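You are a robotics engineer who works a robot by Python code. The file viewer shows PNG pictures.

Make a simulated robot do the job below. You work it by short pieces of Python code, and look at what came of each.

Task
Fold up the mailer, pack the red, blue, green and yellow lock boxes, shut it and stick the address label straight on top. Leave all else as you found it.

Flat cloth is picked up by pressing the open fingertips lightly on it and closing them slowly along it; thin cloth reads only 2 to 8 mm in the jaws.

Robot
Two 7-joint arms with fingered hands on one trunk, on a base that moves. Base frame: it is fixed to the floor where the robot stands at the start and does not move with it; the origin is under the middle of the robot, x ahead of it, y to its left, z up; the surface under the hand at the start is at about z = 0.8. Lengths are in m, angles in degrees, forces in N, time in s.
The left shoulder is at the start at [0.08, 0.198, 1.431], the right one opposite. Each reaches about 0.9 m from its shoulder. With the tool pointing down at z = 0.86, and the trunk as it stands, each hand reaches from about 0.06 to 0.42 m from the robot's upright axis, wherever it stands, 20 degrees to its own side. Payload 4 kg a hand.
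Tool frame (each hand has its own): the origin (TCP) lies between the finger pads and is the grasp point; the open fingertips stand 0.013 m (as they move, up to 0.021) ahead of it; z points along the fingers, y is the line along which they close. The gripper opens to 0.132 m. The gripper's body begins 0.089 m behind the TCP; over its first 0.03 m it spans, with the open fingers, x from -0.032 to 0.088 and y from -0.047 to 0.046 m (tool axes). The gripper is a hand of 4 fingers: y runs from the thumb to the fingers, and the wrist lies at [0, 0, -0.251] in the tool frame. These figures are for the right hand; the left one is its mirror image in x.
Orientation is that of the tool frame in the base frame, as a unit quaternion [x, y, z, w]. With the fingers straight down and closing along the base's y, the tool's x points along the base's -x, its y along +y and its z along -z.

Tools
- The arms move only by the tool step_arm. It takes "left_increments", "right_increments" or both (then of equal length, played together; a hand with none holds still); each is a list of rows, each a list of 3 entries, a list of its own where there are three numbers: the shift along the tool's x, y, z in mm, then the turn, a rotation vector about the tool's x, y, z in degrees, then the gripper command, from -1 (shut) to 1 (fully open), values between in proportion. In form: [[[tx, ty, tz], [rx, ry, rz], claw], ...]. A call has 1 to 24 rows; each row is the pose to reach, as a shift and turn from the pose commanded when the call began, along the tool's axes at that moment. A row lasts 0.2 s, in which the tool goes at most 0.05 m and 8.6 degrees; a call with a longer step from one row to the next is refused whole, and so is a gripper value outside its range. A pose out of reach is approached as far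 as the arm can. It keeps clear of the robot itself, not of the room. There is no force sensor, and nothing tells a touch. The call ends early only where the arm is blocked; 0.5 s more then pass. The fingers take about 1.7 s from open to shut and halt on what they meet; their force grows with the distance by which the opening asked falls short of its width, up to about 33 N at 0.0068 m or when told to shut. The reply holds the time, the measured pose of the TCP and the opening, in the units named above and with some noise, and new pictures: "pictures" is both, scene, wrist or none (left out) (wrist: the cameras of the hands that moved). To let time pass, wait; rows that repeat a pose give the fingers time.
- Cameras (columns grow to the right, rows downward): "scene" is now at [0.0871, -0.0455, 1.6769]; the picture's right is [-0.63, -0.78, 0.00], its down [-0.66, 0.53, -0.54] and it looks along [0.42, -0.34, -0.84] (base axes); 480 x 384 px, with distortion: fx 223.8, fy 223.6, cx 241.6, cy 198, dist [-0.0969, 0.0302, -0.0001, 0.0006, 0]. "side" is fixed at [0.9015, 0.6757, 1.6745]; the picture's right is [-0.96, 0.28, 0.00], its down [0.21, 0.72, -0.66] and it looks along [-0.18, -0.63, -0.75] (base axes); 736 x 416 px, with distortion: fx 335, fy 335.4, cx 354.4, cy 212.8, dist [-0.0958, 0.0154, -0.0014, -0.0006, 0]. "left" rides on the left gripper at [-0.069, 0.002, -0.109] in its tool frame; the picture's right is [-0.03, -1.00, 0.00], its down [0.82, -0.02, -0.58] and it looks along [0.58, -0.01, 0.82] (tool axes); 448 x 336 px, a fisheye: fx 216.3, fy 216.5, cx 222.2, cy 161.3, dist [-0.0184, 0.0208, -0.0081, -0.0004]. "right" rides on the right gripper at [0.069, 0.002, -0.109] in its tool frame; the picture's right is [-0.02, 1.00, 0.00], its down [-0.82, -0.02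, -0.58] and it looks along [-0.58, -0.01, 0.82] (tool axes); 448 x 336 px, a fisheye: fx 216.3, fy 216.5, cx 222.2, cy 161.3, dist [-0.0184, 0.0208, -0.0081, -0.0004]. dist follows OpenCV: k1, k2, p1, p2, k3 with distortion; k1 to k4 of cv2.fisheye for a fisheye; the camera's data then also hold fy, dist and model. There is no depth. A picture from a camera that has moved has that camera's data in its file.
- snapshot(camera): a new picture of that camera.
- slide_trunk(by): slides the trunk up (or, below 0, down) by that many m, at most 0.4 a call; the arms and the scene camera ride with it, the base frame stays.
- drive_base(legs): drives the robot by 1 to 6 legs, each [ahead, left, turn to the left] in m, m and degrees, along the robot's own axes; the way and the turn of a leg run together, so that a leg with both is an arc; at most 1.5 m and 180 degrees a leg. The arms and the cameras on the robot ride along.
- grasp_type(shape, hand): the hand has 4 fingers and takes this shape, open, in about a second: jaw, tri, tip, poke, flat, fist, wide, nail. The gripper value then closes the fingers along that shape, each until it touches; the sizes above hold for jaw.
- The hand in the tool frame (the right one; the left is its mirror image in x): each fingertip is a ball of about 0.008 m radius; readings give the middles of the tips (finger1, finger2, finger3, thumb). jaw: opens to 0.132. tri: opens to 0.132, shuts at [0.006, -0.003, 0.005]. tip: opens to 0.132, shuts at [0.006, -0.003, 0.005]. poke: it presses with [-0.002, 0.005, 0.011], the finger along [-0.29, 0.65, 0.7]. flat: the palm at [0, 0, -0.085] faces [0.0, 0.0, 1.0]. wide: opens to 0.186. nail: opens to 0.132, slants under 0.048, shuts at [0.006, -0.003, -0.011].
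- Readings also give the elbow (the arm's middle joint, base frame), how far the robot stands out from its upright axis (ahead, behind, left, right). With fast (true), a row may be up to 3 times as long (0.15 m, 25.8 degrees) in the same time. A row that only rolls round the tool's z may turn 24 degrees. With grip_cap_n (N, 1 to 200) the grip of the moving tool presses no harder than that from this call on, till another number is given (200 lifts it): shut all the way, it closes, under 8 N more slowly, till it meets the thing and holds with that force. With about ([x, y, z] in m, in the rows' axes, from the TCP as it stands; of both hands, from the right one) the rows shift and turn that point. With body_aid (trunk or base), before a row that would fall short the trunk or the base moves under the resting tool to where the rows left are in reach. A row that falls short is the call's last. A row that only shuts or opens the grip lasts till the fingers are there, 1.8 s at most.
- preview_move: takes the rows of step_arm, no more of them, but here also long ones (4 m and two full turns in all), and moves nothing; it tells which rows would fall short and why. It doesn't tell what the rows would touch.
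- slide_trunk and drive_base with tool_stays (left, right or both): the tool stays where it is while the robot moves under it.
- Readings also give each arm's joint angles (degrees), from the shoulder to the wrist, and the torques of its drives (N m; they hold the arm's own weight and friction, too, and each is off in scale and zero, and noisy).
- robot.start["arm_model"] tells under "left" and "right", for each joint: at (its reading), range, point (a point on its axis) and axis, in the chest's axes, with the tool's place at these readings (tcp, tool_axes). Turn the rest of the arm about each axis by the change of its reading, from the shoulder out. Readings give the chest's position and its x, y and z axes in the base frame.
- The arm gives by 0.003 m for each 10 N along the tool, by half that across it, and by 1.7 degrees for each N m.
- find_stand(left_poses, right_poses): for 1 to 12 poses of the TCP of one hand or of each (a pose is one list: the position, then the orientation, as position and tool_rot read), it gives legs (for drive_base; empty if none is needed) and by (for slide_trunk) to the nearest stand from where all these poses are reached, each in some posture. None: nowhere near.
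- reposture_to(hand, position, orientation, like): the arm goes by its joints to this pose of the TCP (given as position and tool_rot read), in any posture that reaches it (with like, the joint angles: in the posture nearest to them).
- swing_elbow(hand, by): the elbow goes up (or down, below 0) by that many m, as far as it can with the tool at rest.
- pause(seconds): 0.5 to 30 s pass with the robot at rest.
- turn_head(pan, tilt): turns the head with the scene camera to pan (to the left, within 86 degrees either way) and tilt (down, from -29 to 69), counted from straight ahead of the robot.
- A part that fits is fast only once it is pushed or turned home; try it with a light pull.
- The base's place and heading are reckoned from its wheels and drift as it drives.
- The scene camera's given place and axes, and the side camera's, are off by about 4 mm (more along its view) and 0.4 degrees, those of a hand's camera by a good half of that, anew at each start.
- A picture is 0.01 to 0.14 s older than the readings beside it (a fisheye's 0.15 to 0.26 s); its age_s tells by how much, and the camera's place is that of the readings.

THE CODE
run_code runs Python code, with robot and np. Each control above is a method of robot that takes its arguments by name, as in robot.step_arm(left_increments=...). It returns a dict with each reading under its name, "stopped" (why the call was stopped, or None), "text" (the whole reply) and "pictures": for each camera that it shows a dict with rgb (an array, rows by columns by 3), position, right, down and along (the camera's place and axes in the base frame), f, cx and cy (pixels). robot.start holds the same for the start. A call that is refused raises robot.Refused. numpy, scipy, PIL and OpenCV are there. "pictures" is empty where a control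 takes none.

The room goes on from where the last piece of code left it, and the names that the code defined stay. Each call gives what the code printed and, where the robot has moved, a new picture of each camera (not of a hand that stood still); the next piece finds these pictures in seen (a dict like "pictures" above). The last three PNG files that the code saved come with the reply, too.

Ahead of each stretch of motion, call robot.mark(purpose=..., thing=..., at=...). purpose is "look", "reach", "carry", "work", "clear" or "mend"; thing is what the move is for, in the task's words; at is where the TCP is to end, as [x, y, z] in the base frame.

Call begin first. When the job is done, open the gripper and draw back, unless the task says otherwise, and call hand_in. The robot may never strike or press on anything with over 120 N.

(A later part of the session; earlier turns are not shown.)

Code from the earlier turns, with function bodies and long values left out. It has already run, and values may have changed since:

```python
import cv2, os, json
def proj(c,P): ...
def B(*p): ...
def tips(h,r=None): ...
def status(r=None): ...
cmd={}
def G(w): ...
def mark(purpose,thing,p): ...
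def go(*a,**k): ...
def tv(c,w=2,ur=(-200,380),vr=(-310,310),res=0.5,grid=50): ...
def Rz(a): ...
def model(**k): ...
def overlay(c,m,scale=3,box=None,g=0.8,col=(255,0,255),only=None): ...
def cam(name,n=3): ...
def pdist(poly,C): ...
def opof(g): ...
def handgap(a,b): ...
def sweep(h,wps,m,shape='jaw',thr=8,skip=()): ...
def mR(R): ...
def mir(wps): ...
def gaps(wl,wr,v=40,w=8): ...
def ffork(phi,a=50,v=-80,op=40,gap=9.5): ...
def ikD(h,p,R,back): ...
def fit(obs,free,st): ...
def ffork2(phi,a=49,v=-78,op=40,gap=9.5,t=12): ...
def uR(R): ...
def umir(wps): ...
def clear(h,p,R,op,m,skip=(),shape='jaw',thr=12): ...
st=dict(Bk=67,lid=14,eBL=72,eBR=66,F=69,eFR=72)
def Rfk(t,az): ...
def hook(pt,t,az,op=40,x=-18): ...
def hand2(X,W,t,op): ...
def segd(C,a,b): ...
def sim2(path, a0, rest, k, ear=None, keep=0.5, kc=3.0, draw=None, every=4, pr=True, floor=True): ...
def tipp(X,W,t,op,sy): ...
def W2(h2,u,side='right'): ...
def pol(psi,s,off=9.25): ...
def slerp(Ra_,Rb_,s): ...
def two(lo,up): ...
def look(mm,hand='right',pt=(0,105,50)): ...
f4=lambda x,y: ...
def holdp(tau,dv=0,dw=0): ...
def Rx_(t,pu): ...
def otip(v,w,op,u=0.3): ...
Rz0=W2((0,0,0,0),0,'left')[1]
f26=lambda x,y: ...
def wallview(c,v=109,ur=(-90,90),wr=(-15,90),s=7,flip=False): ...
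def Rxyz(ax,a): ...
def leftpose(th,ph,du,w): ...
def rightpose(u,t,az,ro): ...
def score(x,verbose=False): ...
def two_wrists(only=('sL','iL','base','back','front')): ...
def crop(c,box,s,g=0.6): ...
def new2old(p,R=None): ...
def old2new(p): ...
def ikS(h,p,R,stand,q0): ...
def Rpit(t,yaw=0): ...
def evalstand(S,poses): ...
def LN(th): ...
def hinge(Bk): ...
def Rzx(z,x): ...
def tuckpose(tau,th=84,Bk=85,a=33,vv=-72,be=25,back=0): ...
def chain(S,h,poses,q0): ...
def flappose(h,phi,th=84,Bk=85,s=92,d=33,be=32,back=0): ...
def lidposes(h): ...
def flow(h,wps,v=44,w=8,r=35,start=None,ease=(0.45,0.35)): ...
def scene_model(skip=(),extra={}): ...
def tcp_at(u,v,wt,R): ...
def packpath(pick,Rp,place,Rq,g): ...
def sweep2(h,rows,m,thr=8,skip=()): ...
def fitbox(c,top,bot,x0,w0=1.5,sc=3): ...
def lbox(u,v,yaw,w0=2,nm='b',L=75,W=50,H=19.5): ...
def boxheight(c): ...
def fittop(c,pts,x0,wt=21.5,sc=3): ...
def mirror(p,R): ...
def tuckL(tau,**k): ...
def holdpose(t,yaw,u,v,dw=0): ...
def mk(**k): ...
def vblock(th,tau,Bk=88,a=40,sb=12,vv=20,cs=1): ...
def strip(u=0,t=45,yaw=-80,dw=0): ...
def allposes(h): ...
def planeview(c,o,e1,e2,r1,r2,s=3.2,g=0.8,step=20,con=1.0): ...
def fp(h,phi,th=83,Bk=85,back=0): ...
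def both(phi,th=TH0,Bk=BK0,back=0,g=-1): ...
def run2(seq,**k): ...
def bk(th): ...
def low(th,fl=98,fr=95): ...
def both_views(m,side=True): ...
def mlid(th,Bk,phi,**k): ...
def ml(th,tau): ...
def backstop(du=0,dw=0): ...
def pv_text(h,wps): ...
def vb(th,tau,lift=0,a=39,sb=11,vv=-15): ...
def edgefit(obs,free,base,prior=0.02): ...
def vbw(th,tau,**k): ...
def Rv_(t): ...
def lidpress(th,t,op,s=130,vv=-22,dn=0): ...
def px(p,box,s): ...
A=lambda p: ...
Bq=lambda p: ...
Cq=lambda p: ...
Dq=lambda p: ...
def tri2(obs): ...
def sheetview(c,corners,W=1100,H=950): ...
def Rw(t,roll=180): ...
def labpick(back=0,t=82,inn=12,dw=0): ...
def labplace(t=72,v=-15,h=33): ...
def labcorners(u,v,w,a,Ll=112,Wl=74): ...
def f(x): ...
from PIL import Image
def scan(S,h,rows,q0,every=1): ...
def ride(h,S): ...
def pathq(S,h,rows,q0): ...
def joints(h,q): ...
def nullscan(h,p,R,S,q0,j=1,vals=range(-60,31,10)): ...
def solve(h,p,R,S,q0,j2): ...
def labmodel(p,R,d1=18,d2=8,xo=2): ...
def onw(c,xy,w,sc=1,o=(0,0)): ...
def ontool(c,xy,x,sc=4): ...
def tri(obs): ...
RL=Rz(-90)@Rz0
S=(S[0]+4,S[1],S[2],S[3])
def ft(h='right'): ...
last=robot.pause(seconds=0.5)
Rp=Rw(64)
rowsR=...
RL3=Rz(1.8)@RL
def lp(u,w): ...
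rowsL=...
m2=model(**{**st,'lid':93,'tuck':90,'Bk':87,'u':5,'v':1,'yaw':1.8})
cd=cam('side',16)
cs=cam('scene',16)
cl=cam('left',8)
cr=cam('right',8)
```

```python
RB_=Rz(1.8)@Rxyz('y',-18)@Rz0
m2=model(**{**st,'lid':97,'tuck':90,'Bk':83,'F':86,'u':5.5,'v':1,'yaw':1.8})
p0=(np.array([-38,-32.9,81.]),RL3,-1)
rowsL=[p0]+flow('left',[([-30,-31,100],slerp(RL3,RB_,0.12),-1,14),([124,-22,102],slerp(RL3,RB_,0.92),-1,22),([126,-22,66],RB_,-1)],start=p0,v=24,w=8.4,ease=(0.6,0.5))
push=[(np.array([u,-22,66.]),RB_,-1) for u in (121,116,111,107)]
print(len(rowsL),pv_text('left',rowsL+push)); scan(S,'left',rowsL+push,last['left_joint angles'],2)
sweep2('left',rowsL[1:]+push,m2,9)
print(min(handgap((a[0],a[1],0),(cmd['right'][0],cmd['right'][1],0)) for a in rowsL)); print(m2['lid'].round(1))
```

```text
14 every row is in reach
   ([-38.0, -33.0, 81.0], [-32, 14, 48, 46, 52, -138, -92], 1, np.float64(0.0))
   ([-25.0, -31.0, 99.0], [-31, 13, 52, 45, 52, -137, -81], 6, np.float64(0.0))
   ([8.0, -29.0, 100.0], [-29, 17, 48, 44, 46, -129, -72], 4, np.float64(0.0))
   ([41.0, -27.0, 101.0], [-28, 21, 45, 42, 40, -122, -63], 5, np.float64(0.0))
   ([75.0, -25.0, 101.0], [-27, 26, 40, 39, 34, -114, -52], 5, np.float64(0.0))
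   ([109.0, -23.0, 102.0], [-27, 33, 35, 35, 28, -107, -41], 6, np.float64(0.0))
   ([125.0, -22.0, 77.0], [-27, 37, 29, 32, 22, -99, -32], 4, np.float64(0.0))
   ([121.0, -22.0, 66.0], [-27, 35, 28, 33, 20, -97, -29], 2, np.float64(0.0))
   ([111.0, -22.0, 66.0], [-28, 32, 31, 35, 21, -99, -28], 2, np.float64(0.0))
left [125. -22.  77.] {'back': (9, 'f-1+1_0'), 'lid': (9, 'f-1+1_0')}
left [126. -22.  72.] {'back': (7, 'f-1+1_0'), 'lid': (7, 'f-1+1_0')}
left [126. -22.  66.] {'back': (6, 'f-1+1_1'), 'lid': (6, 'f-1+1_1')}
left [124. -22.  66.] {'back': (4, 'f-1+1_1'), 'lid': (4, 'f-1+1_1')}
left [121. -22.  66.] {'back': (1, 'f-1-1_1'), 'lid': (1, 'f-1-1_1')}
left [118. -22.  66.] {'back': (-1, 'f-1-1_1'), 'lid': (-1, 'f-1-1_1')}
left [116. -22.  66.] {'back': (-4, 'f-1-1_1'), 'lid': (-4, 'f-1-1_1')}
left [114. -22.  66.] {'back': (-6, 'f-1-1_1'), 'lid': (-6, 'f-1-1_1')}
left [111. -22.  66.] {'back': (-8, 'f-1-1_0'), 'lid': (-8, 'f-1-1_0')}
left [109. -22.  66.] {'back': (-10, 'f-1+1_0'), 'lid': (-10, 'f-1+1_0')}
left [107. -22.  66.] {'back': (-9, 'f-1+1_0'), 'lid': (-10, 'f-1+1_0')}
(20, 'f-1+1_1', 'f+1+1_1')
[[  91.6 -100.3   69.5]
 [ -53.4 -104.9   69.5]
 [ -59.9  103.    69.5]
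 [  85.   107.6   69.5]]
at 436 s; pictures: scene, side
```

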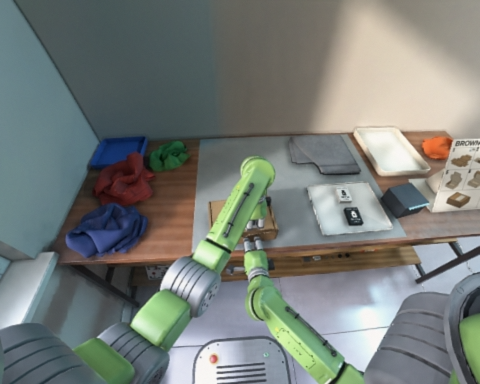

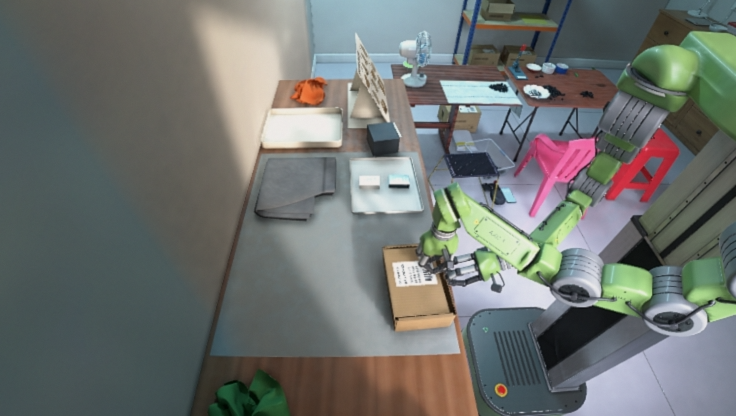

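```python
push=[(np.array([u,-22,66.]),RB_,-1) for u in (122,117,112,109)]
mark('mend','mailer',push[-1][0])
go(left=rowsL+push,v=50,w=8.6); ft('left'); print(tips('left').round(1),tips('right').round(1))
cl=cam('left',6); cs=cam('scene',8); cd=cam('side',12); cr=cam('right',4)
Image.fromarray(planeview(cd,np.array([5,117.5,0.]),Rz(1.8)@np.array([-1,0,0.]),np.array([0,0,1.]),(-110,110),(-15,125),s=5,g=0.9,step=10,con=1.6)).save('a.png')
Image.fromarray(overlay(cl,m2,3,None,1.0,only=['lid','front'])).save('b.png')
Image.fromarray(np.hstack([crop(cd,(370,228,478,335),7,1.0),cv2.resize(crop(cs,(200,180,290,260),9,0.9),(843,749))])).save('c.png')
```

```text
left cmd [109. -22.  66.] err [ 0.8 -0.3  2.4] [-0.2 -0.4  0. ] w 0.0 q [-27.6, 30.5, 33.8, 34.1, 21.0, -99.2, -28.3]
 t 440.3 w 0.0 y [ 6.4  4.  -5.7 -4.4] z [4.6 4.1 3.6 3.6] F [-8.2 -0.3 -0. ] [ 5.7 -0.7  1.3]
[[ 94.7 -29.2  58.5]
 [128.3 -25.7  70.2]
 [127.8 -16.   70.7]
 [ 93.9 -18.4  59.3]] [[-80.8  -5.6  35.5]
 [-78.7 -41.3  37.1]
 [-84.  -42.2  27.9]
 [-84.   -6.5  27.1]]
at 440 s; pictures: scene, left, side, a.png, b.png, c.png
```

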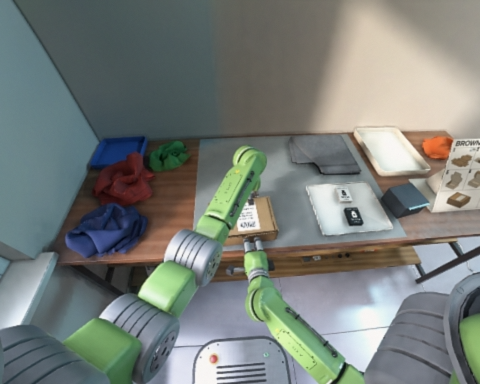

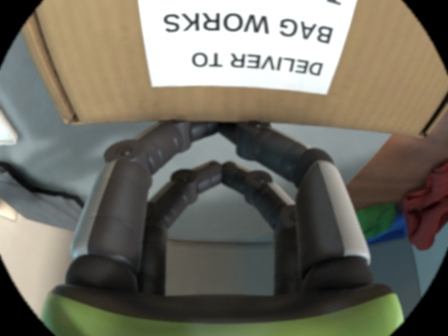

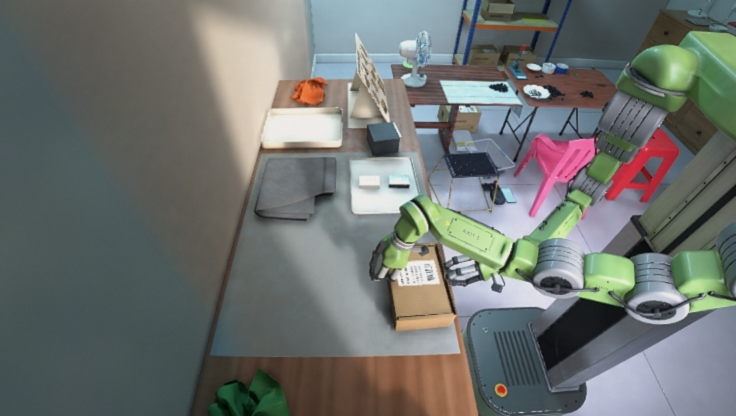

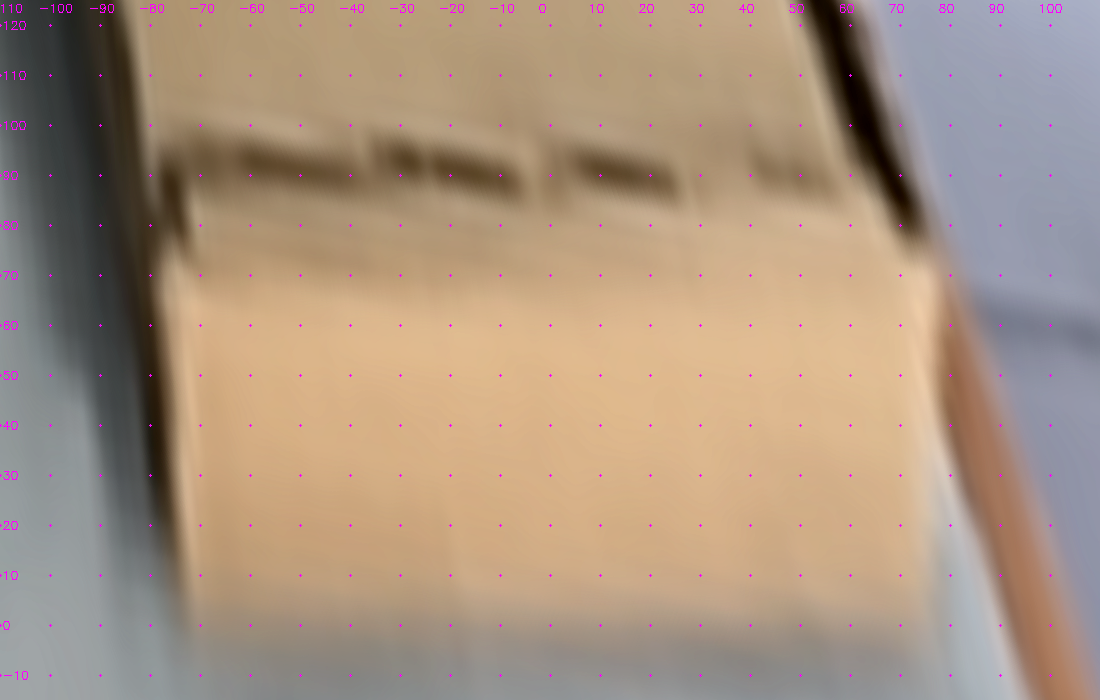

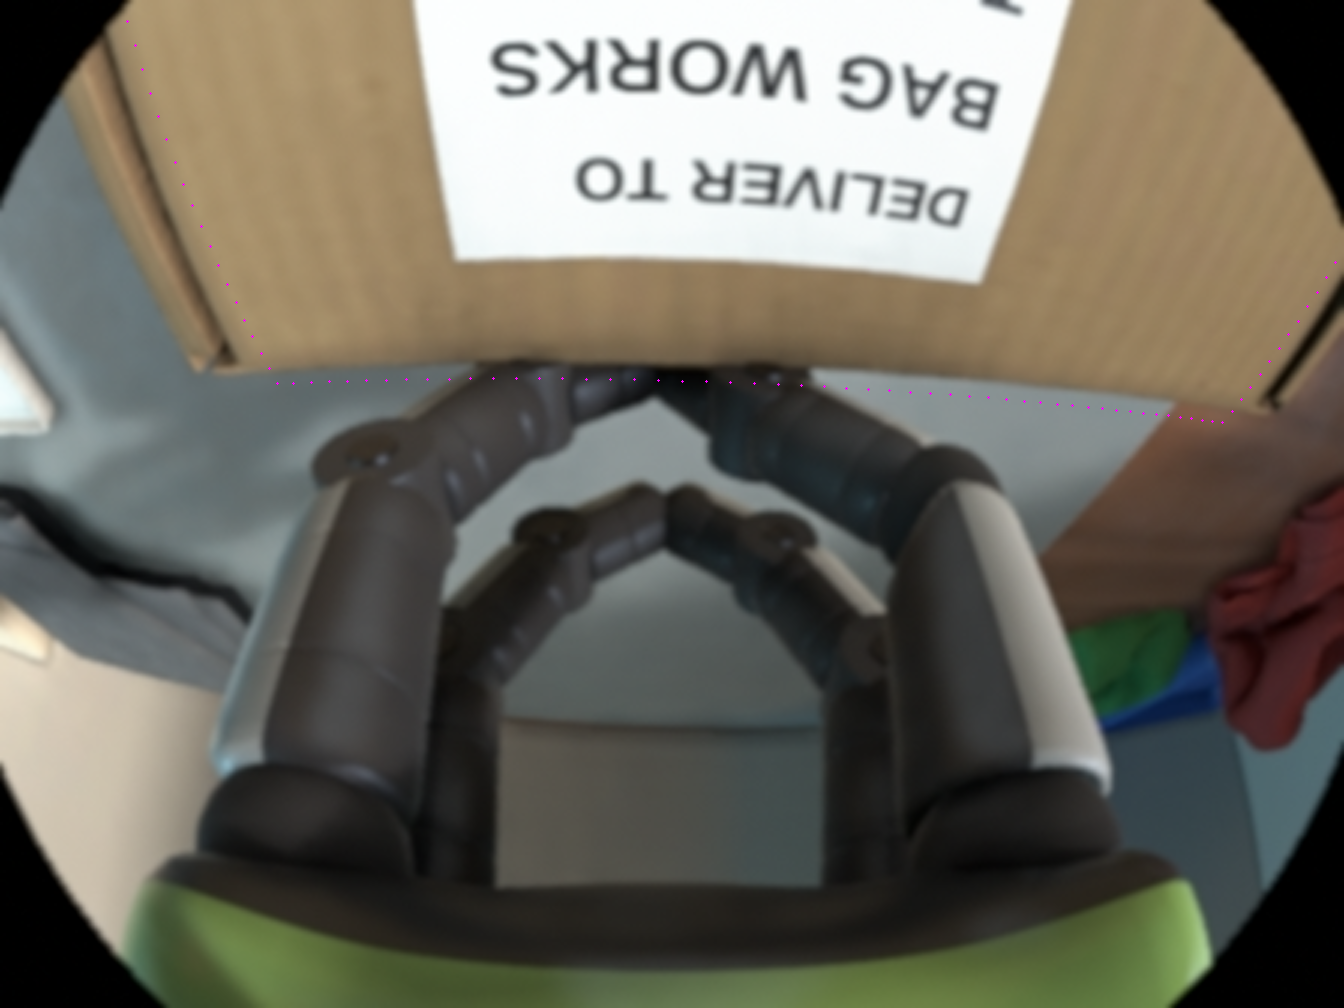

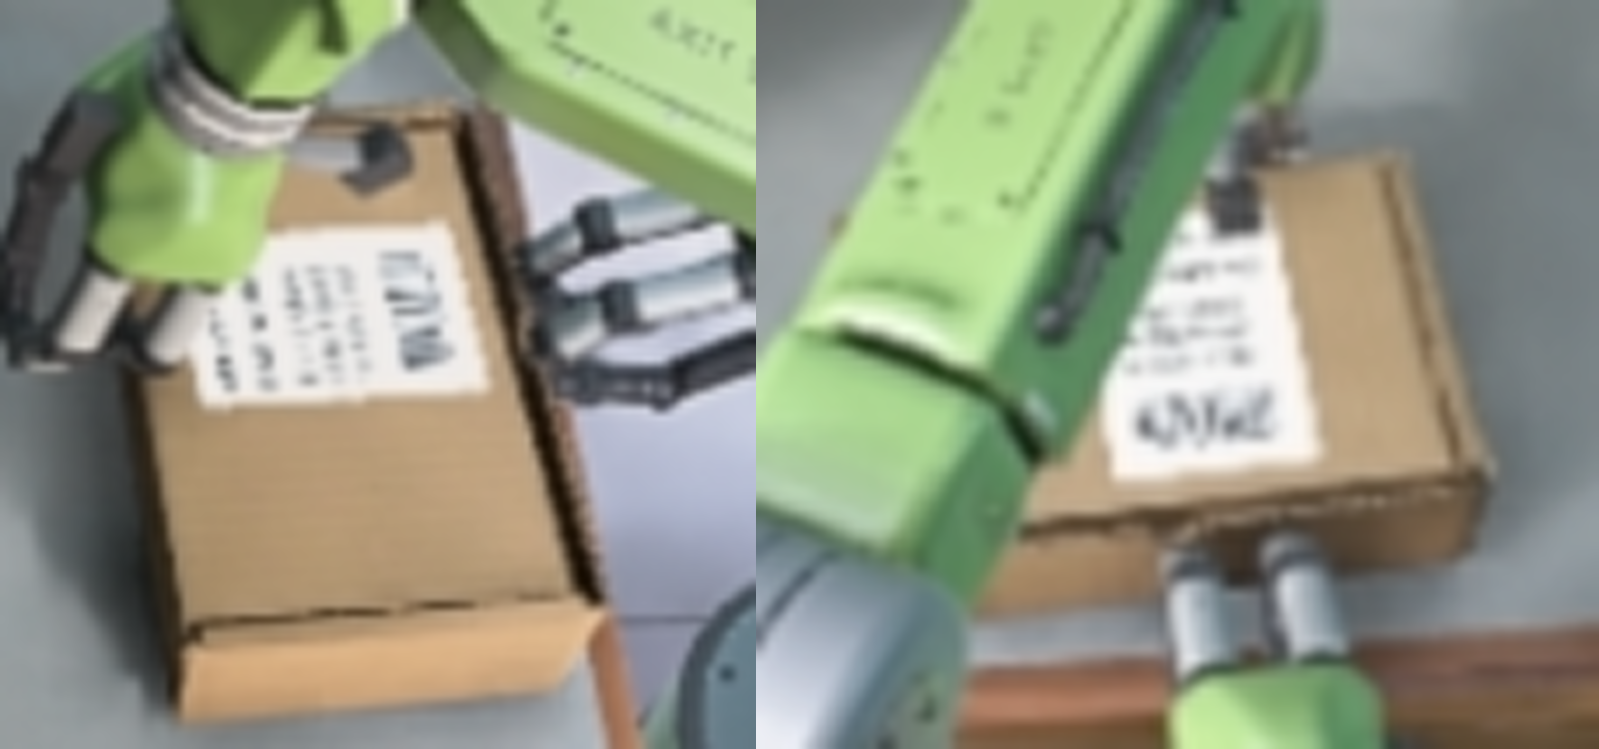

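```python
eL=np.array([70,190,215.]); eR=np.array([-100,-200,205.])
a0=(np.array([116,-22,66.5]),RB_,-1)
rowsL=[a0]+flow('left',[([128,-20,78],RB_,-1,10),([122,10,140],RB_,G(25),35),(eL,Rxyz('y',-18)@Rz0,1)],start=a0,v=28,w=8,ease=(0.5,0.4))
b0=(np.array([-86,-22,35.]),Rp,-1)
rowsR=[b0]+flow('right',[([-120,-26,44],Rp,-1,16),([-126,-90,125],Rz(-8)@Rw(70),G(40),35),(eR,Rz(-22)@Rw(76),1)],start=b0,v=28,w=7,ease=(0.4,0.4))
print(len(rowsL),len(rowsR),pv_text('left',rowsL),pv_text('right',rowsR))
scan(S,'right',rowsR,last['right_joint angles'],2)
sweep2('left',rowsL[1:],m2,4); sweep2('right',rowsR[2:],m2,8)
n=max(len(rowsL),len(rowsR)); print(min(handgap((a[0],a[1],opof(a[2])),(b[0],b[1],opof(b[2]))) for a,b in zip(rowsL+[rowsL[-1]]*n,rowsR)))
```

```text
13 13 every row is in reach every row is in reach
   ([-86.0, -22.0, 35.0], [-39, -44, 36, 96, 114, 51, -131], 0, np.float64(0.0))
   ([-118.0, -29.0, 48.0], [-45, -50, 36, 102, 109, 56, -127], 4, np.float64(0.0))
   ([-123.0, -61.0, 88.0], [-43, -55, 38, 108, 105, 59, -128], 3, np.float64(0.0))
   ([-123.0, -96.0, 127.0], [-38, -59, 39, 114, 104, 59, -129], 3, np.float64(0.0))
   ([-115.0, -136.0, 159.0], [-30, -61, 41, 117, 106, 56, -132], 5, np.float64(0.0))
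   ([-105.0, -177.0, 189.0], [-20, -61, 44, 119, 110, 53, -137], 5, np.float64(0.0))
   ([-100.0, -200.0, 205.0], [-15, -61, 45, 119, 113, 52, -140], 2, np.float64(0.0))
(106, 'cam', 'f-1+1_1')
at 440 s; pictures: scene, side
```

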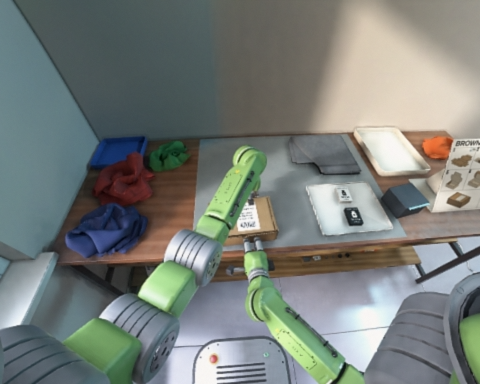

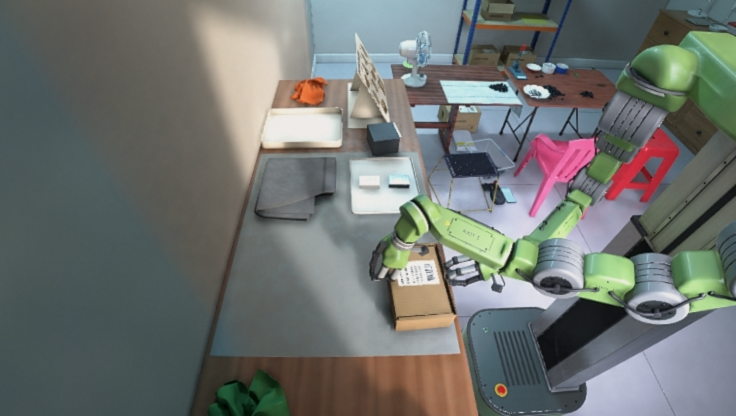

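```python
eR=np.array([-68,-210,220.])
rowsR=[b0]+flow('right',[([-118,-26,44],Rp,-1,16),([-118,-85,130],Rz(-10)@Rw(70),G(40),35),(eR,Rz(-32)@Rw(76),1)],start=b0,v=28,w=7,ease=(0.4,0.4))
print(pv_text('right',rowsR)); scan(S,'right',rowsR,last['right_joint angles'],3); sweep2('right',rowsR[2:],m2,8)
mark('clear','mailer',eL)
go(left=rowsL,right=rowsR,v=50,w=8.6)
last=robot.pause(seconds=2); status(); ft('left'); ft('right')
cl=cam('left',6); cs=cam('scene',16); cd=cam('side',16); cr=cam('right',4)
Image.fromarray(planeview(cd,np.array([5,117.5,0.]),Rz(1.8)@np.array([-1,0,0.]),np.array([0,0,1.]),(-110,110),(-15,125),s=5,g=0.9,step=10,con=1.6)).save('a.png')
Image.fromarray(np.hstack([tv(cs,70,(-120,130),(-140,140),0.35,25),tv(cl,70,(-120,130),(-140,140),0.35,25)])).save('b.png')
Image.fromarray(np.hstack([crop(cd,(370,228,478,335),7,1.0),cv2.resize(crop(cs,(200,180,290,260),9,0.9),(843,749))])).save('c.png')
```

```text
every row is in reach
   ([-86.0, -22.0, 35.0], [-39, -44, 36, 96, 114, 51, -131], 0, np.float64(0.0))
   ([-118.0, -44.0, 70.0], [-44, -52, 37, 105, 107, 59, -128], 3, np.float64(0.0))
   ([-114.0, -90.0, 131.0], [-40, -56, 41, 112, 102, 65, -131], 2, np.float64(0.0))
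   ([-92.0, -149.0, 176.0], [-30, -55, 45, 113, 102, 67, -137], 4, np.float64(0.0))
   ([-71.0, -202.0, 214.0], [-21, -51, 49, 111, 102, 70, -143], 2, np.float64(0.0))
left cmd [ 70. 190. 215.] err [-0.7 -0.5 -0.3] [ 0.3  0.1 -0.2] w 0.1071 q [-6.0, 4.1, 70.6, 51.1, 49.8, -138.0, -31.0]
right cmd [ -68. -210.  220.] err [-1.1 -0.8  0.3] [ 0.5  0.1 -0.1] w 0.0962 q [-19.5, -47.7, 46.0, 113.8, 102.4, 71.3, -145.3]
t 445.8 stopped None chest z 1.283
left p [ 69.3 189.6 215.1] z [ 0.308  0.004 -0.951] y [-0.001 -1.    -0.005] w 0.1304 jaw q [-6.0, 4.1, 70.5, 51.1, 49.8, -138.0, -31.0] tq [-0.5, 13.69, 13.38, 6.39, -0.12, 0.03, 0.08]
right p [ -69.3 -210.6  220.4] z [ 0.823 -0.512 -0.246] y [ 0.205 -0.136  0.969] w 0.1316 jaw q [-19.5, -47.7, 46.1, 113.7, 102.4, 71.3, -145.3] tq [-0.31, 0.88, 8.28, 6.81, -0.81, -0.79, 0.09]
 t 445.8 w 0.1304 y [ 74.9  74.2 -73.8 -73.7] z [5.  4.8 4.9 5.3] F [-0.7  0.  -0.2] [ 1.   0.5 -1.5]
 t 445.8 w 0.1316 y [ 74.7  73.9 -74.5 -74.8] z [5.8 5.6 4.5 6.2] F [-0.7  0.  -0.2] [ 1.   0.5 -1.5]
at 446 s; pictures: scene, right, left, side, a.png, b.png, c.png
```

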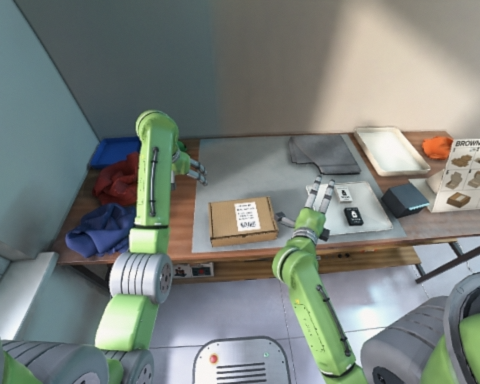

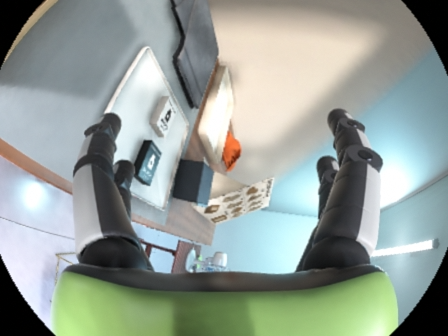

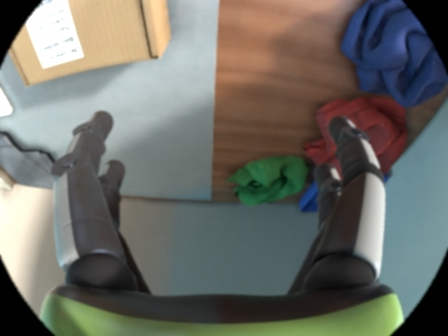

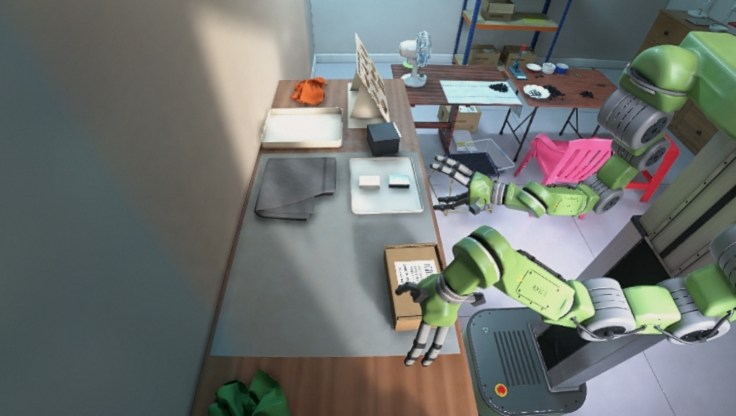

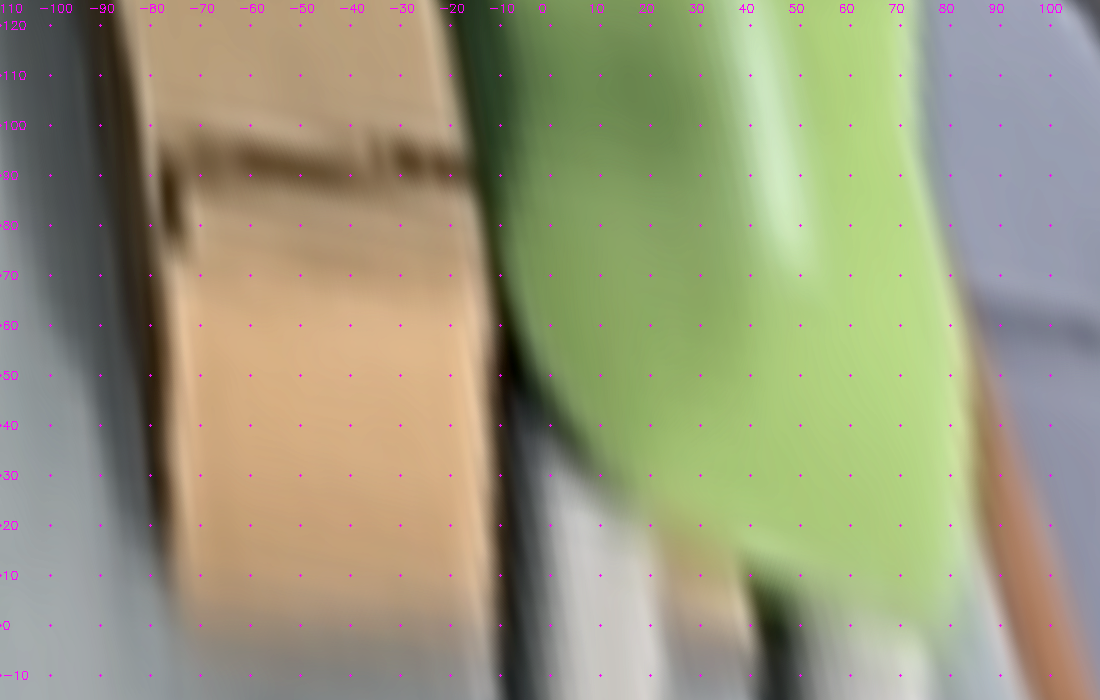

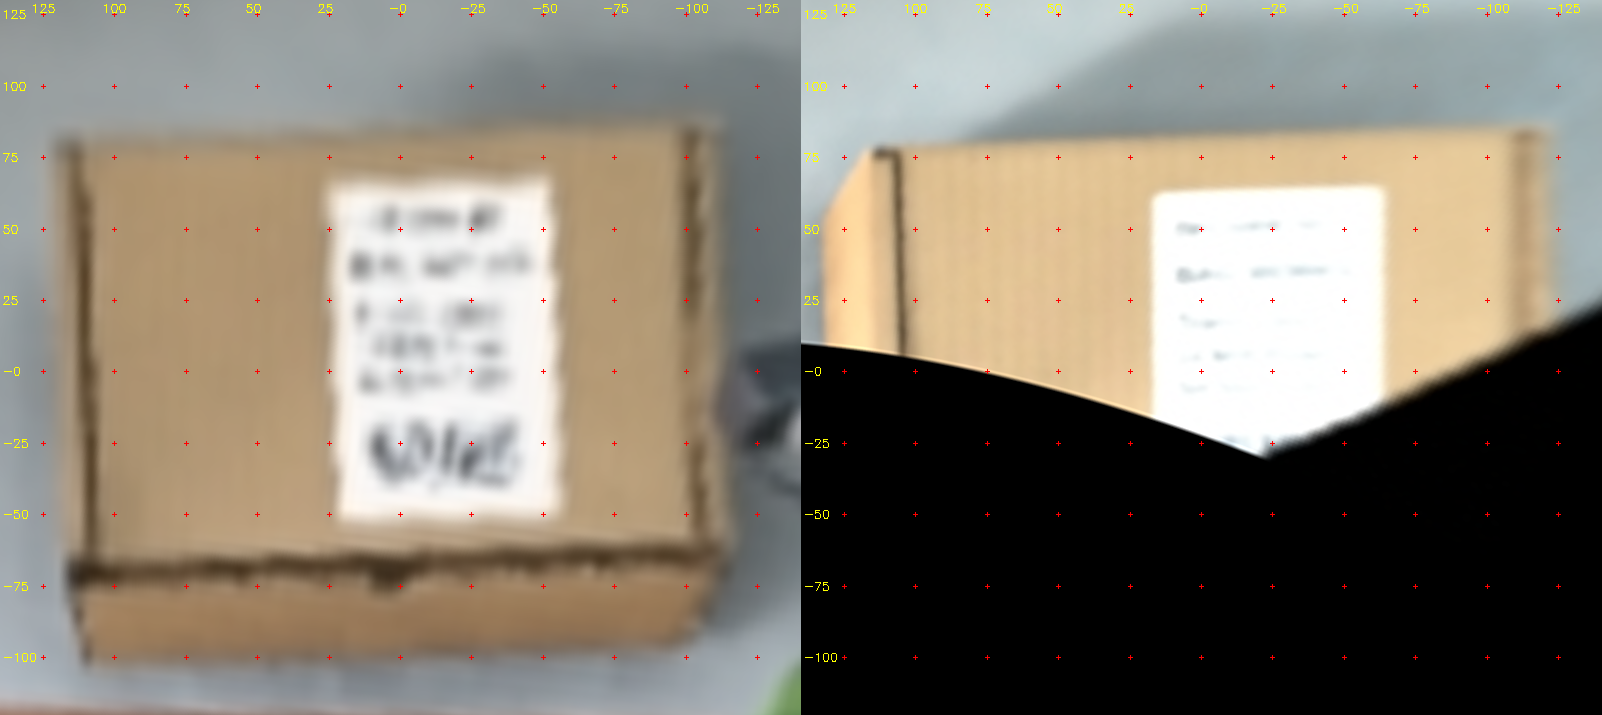

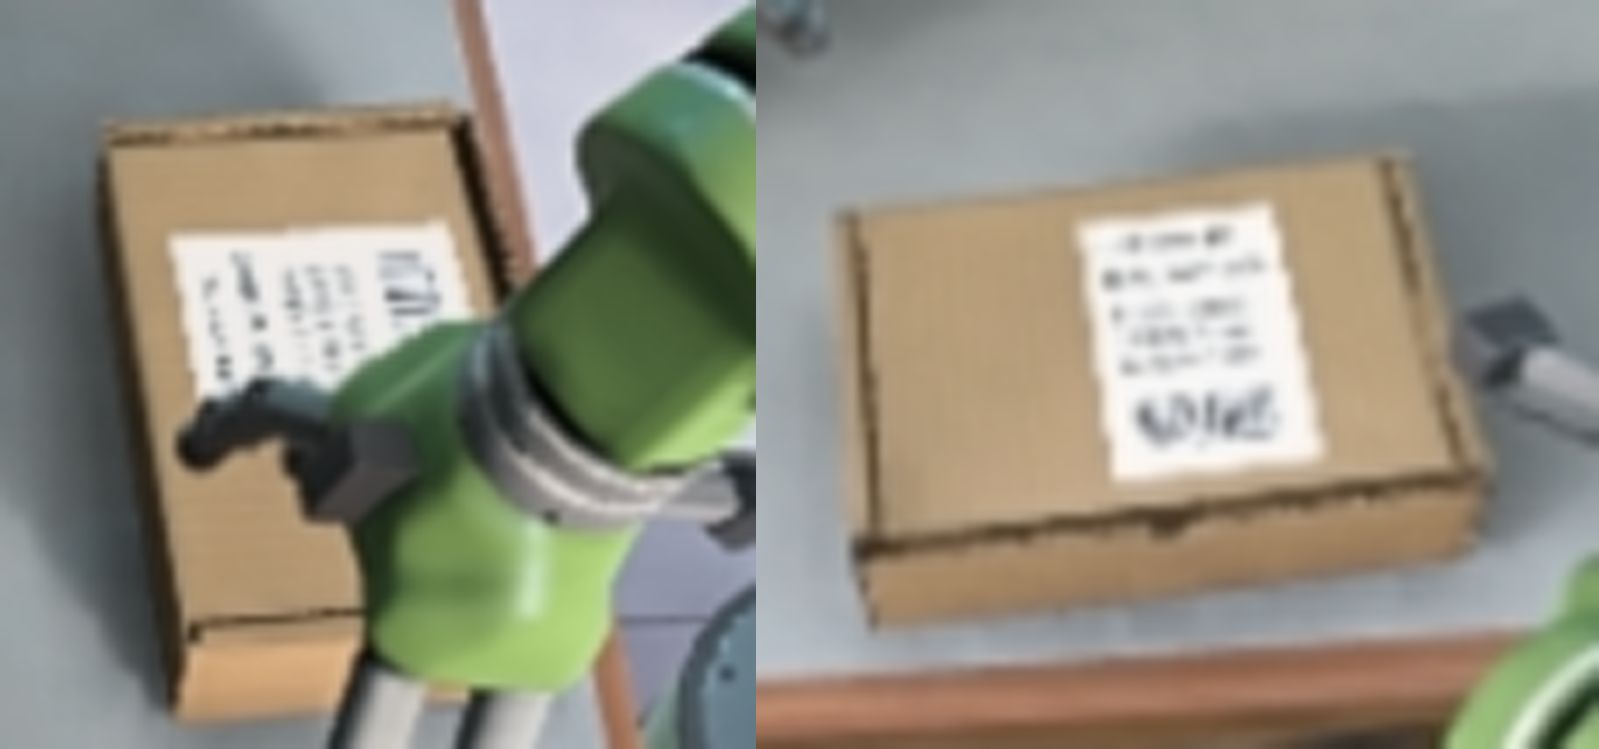

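```python
im=cv2.remap(cs['rgb'],*[proj(cs,B(np.stack([*np.meshgrid(np.arange(100,-90,-0.5),np.arange(130,-130,-0.5),indexing='ij'),np.full((380,520),70.)],-1).reshape(-1,3))).astype(np.float32).reshape(380,520,2)[...,k] for k in (0,1)],cv2.INTER_CUBIC).astype(float)
U=np.arange(100,-90,-0.5); V=np.arange(130,-130,-0.5)
bl=im[...,2]; thr=(np.median(bl[100:300,80:150])+np.percentile(bl[100:300,230:350],80))/2
def edge_v(lo,hi,first):
    P=[]
    for i in np.where((U>-42)&(U<58))[0]:
        j=np.where((V<hi)&(V>lo)&(bl[i]>thr))[0]; P.append((U[i],V[j[0] if first else j[-1]]))
    P=np.array(P); k=np.polyfit(P[:,0],P[:,1],1); return round(np.degrees(np.arctan(k[0])),2),round(k[1],1)
print('label left',edge_v(10,40,True),'right',edge_v(-70,-40,False))
g=im.mean(2)
for nm,lo,hi in (('lid left slit',100,116),('lid right slit',-110,-96)):
    P=np.array([(U[i],V[(V<hi)&(V>lo)][g[i,(V<hi)&(V>lo)].argmin()]) for i in np.where((U>-52)&(U<70))[0]]); k=np.polyfit(P[:,0],P[:,1],1); print(nm,round(np.degrees(np.arctan(k[0])),2),round(k[1],1))
P=np.array([(V[j],U[(U<-55)&(U>-80)][g[(U<-55)&(U>-80),j].argmin()]) for j in np.where((abs(V)<95)&(abs(V-5)>20))[0]]); print('front slit',round(-np.degrees(np.arctan(np.polyfit(P[:,0],P[:,1],1)[0])),2))
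s0=robot.start['pictures']['side']['rgb']
Image.fromarray(np.hstack([cv2.resize(x[20:416,180:500],None,fx=2.4,fy=2.4,interpolation=cv2.INTER_CUBIC) for x in (s0,np.clip(cd['rgb'],0,255).astype(np.uint8))])).save('a.png')
Image.fromarray(crop(cs,(40,110,480,290),3.5,0.9)).save('b.png')
```

```text
label left (np.float64(1.17), np.float64(22.6)) right (np.float64(1.68), np.float64(-54.4))
lid left slit 1.95 109.8
lid right slit 2.15 -103.8
front slit 1.87
at 446 s; pictures: a.png, b.png
```

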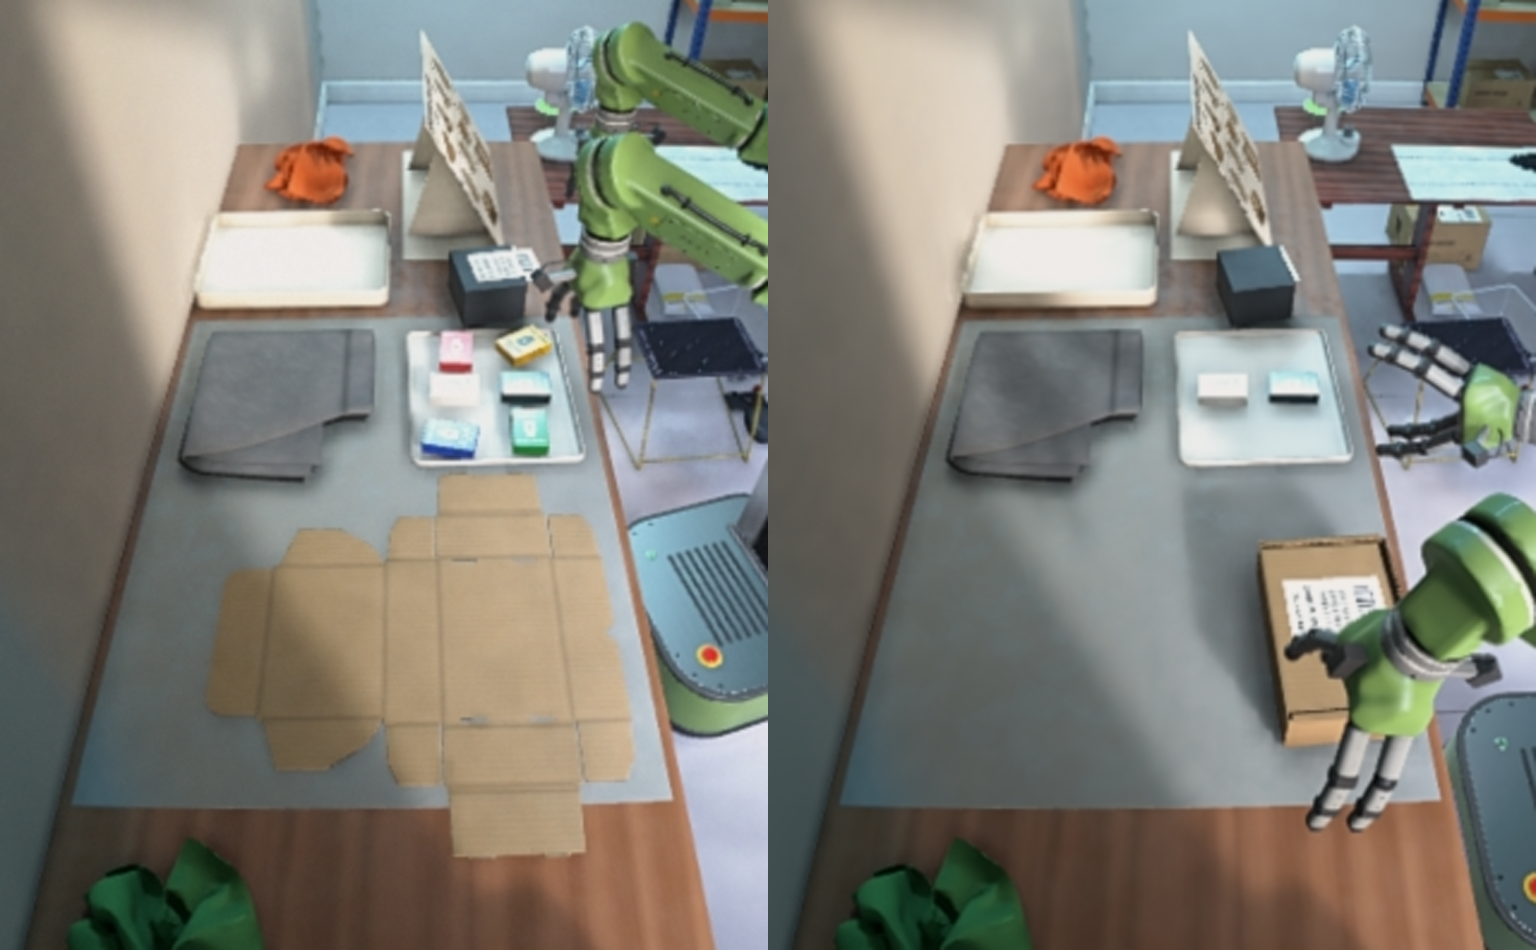

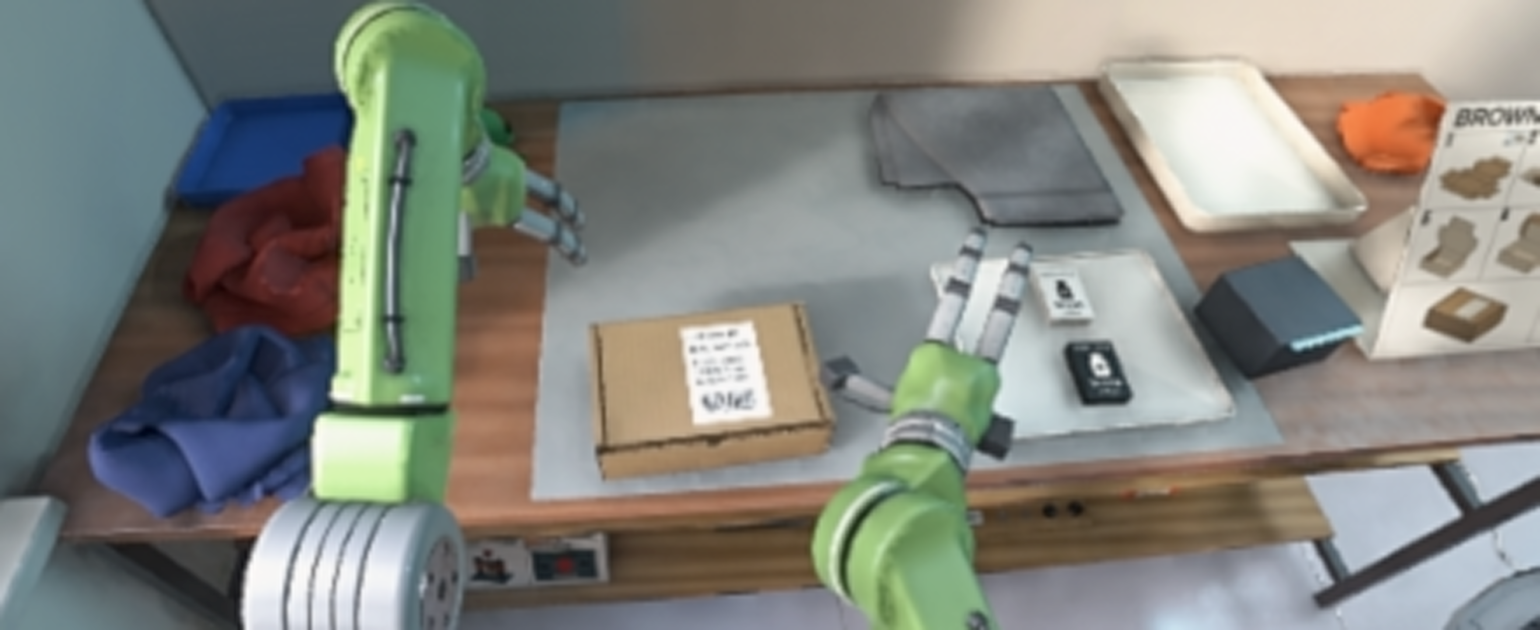

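Request:
hand_in()

```text
Handed in.
```

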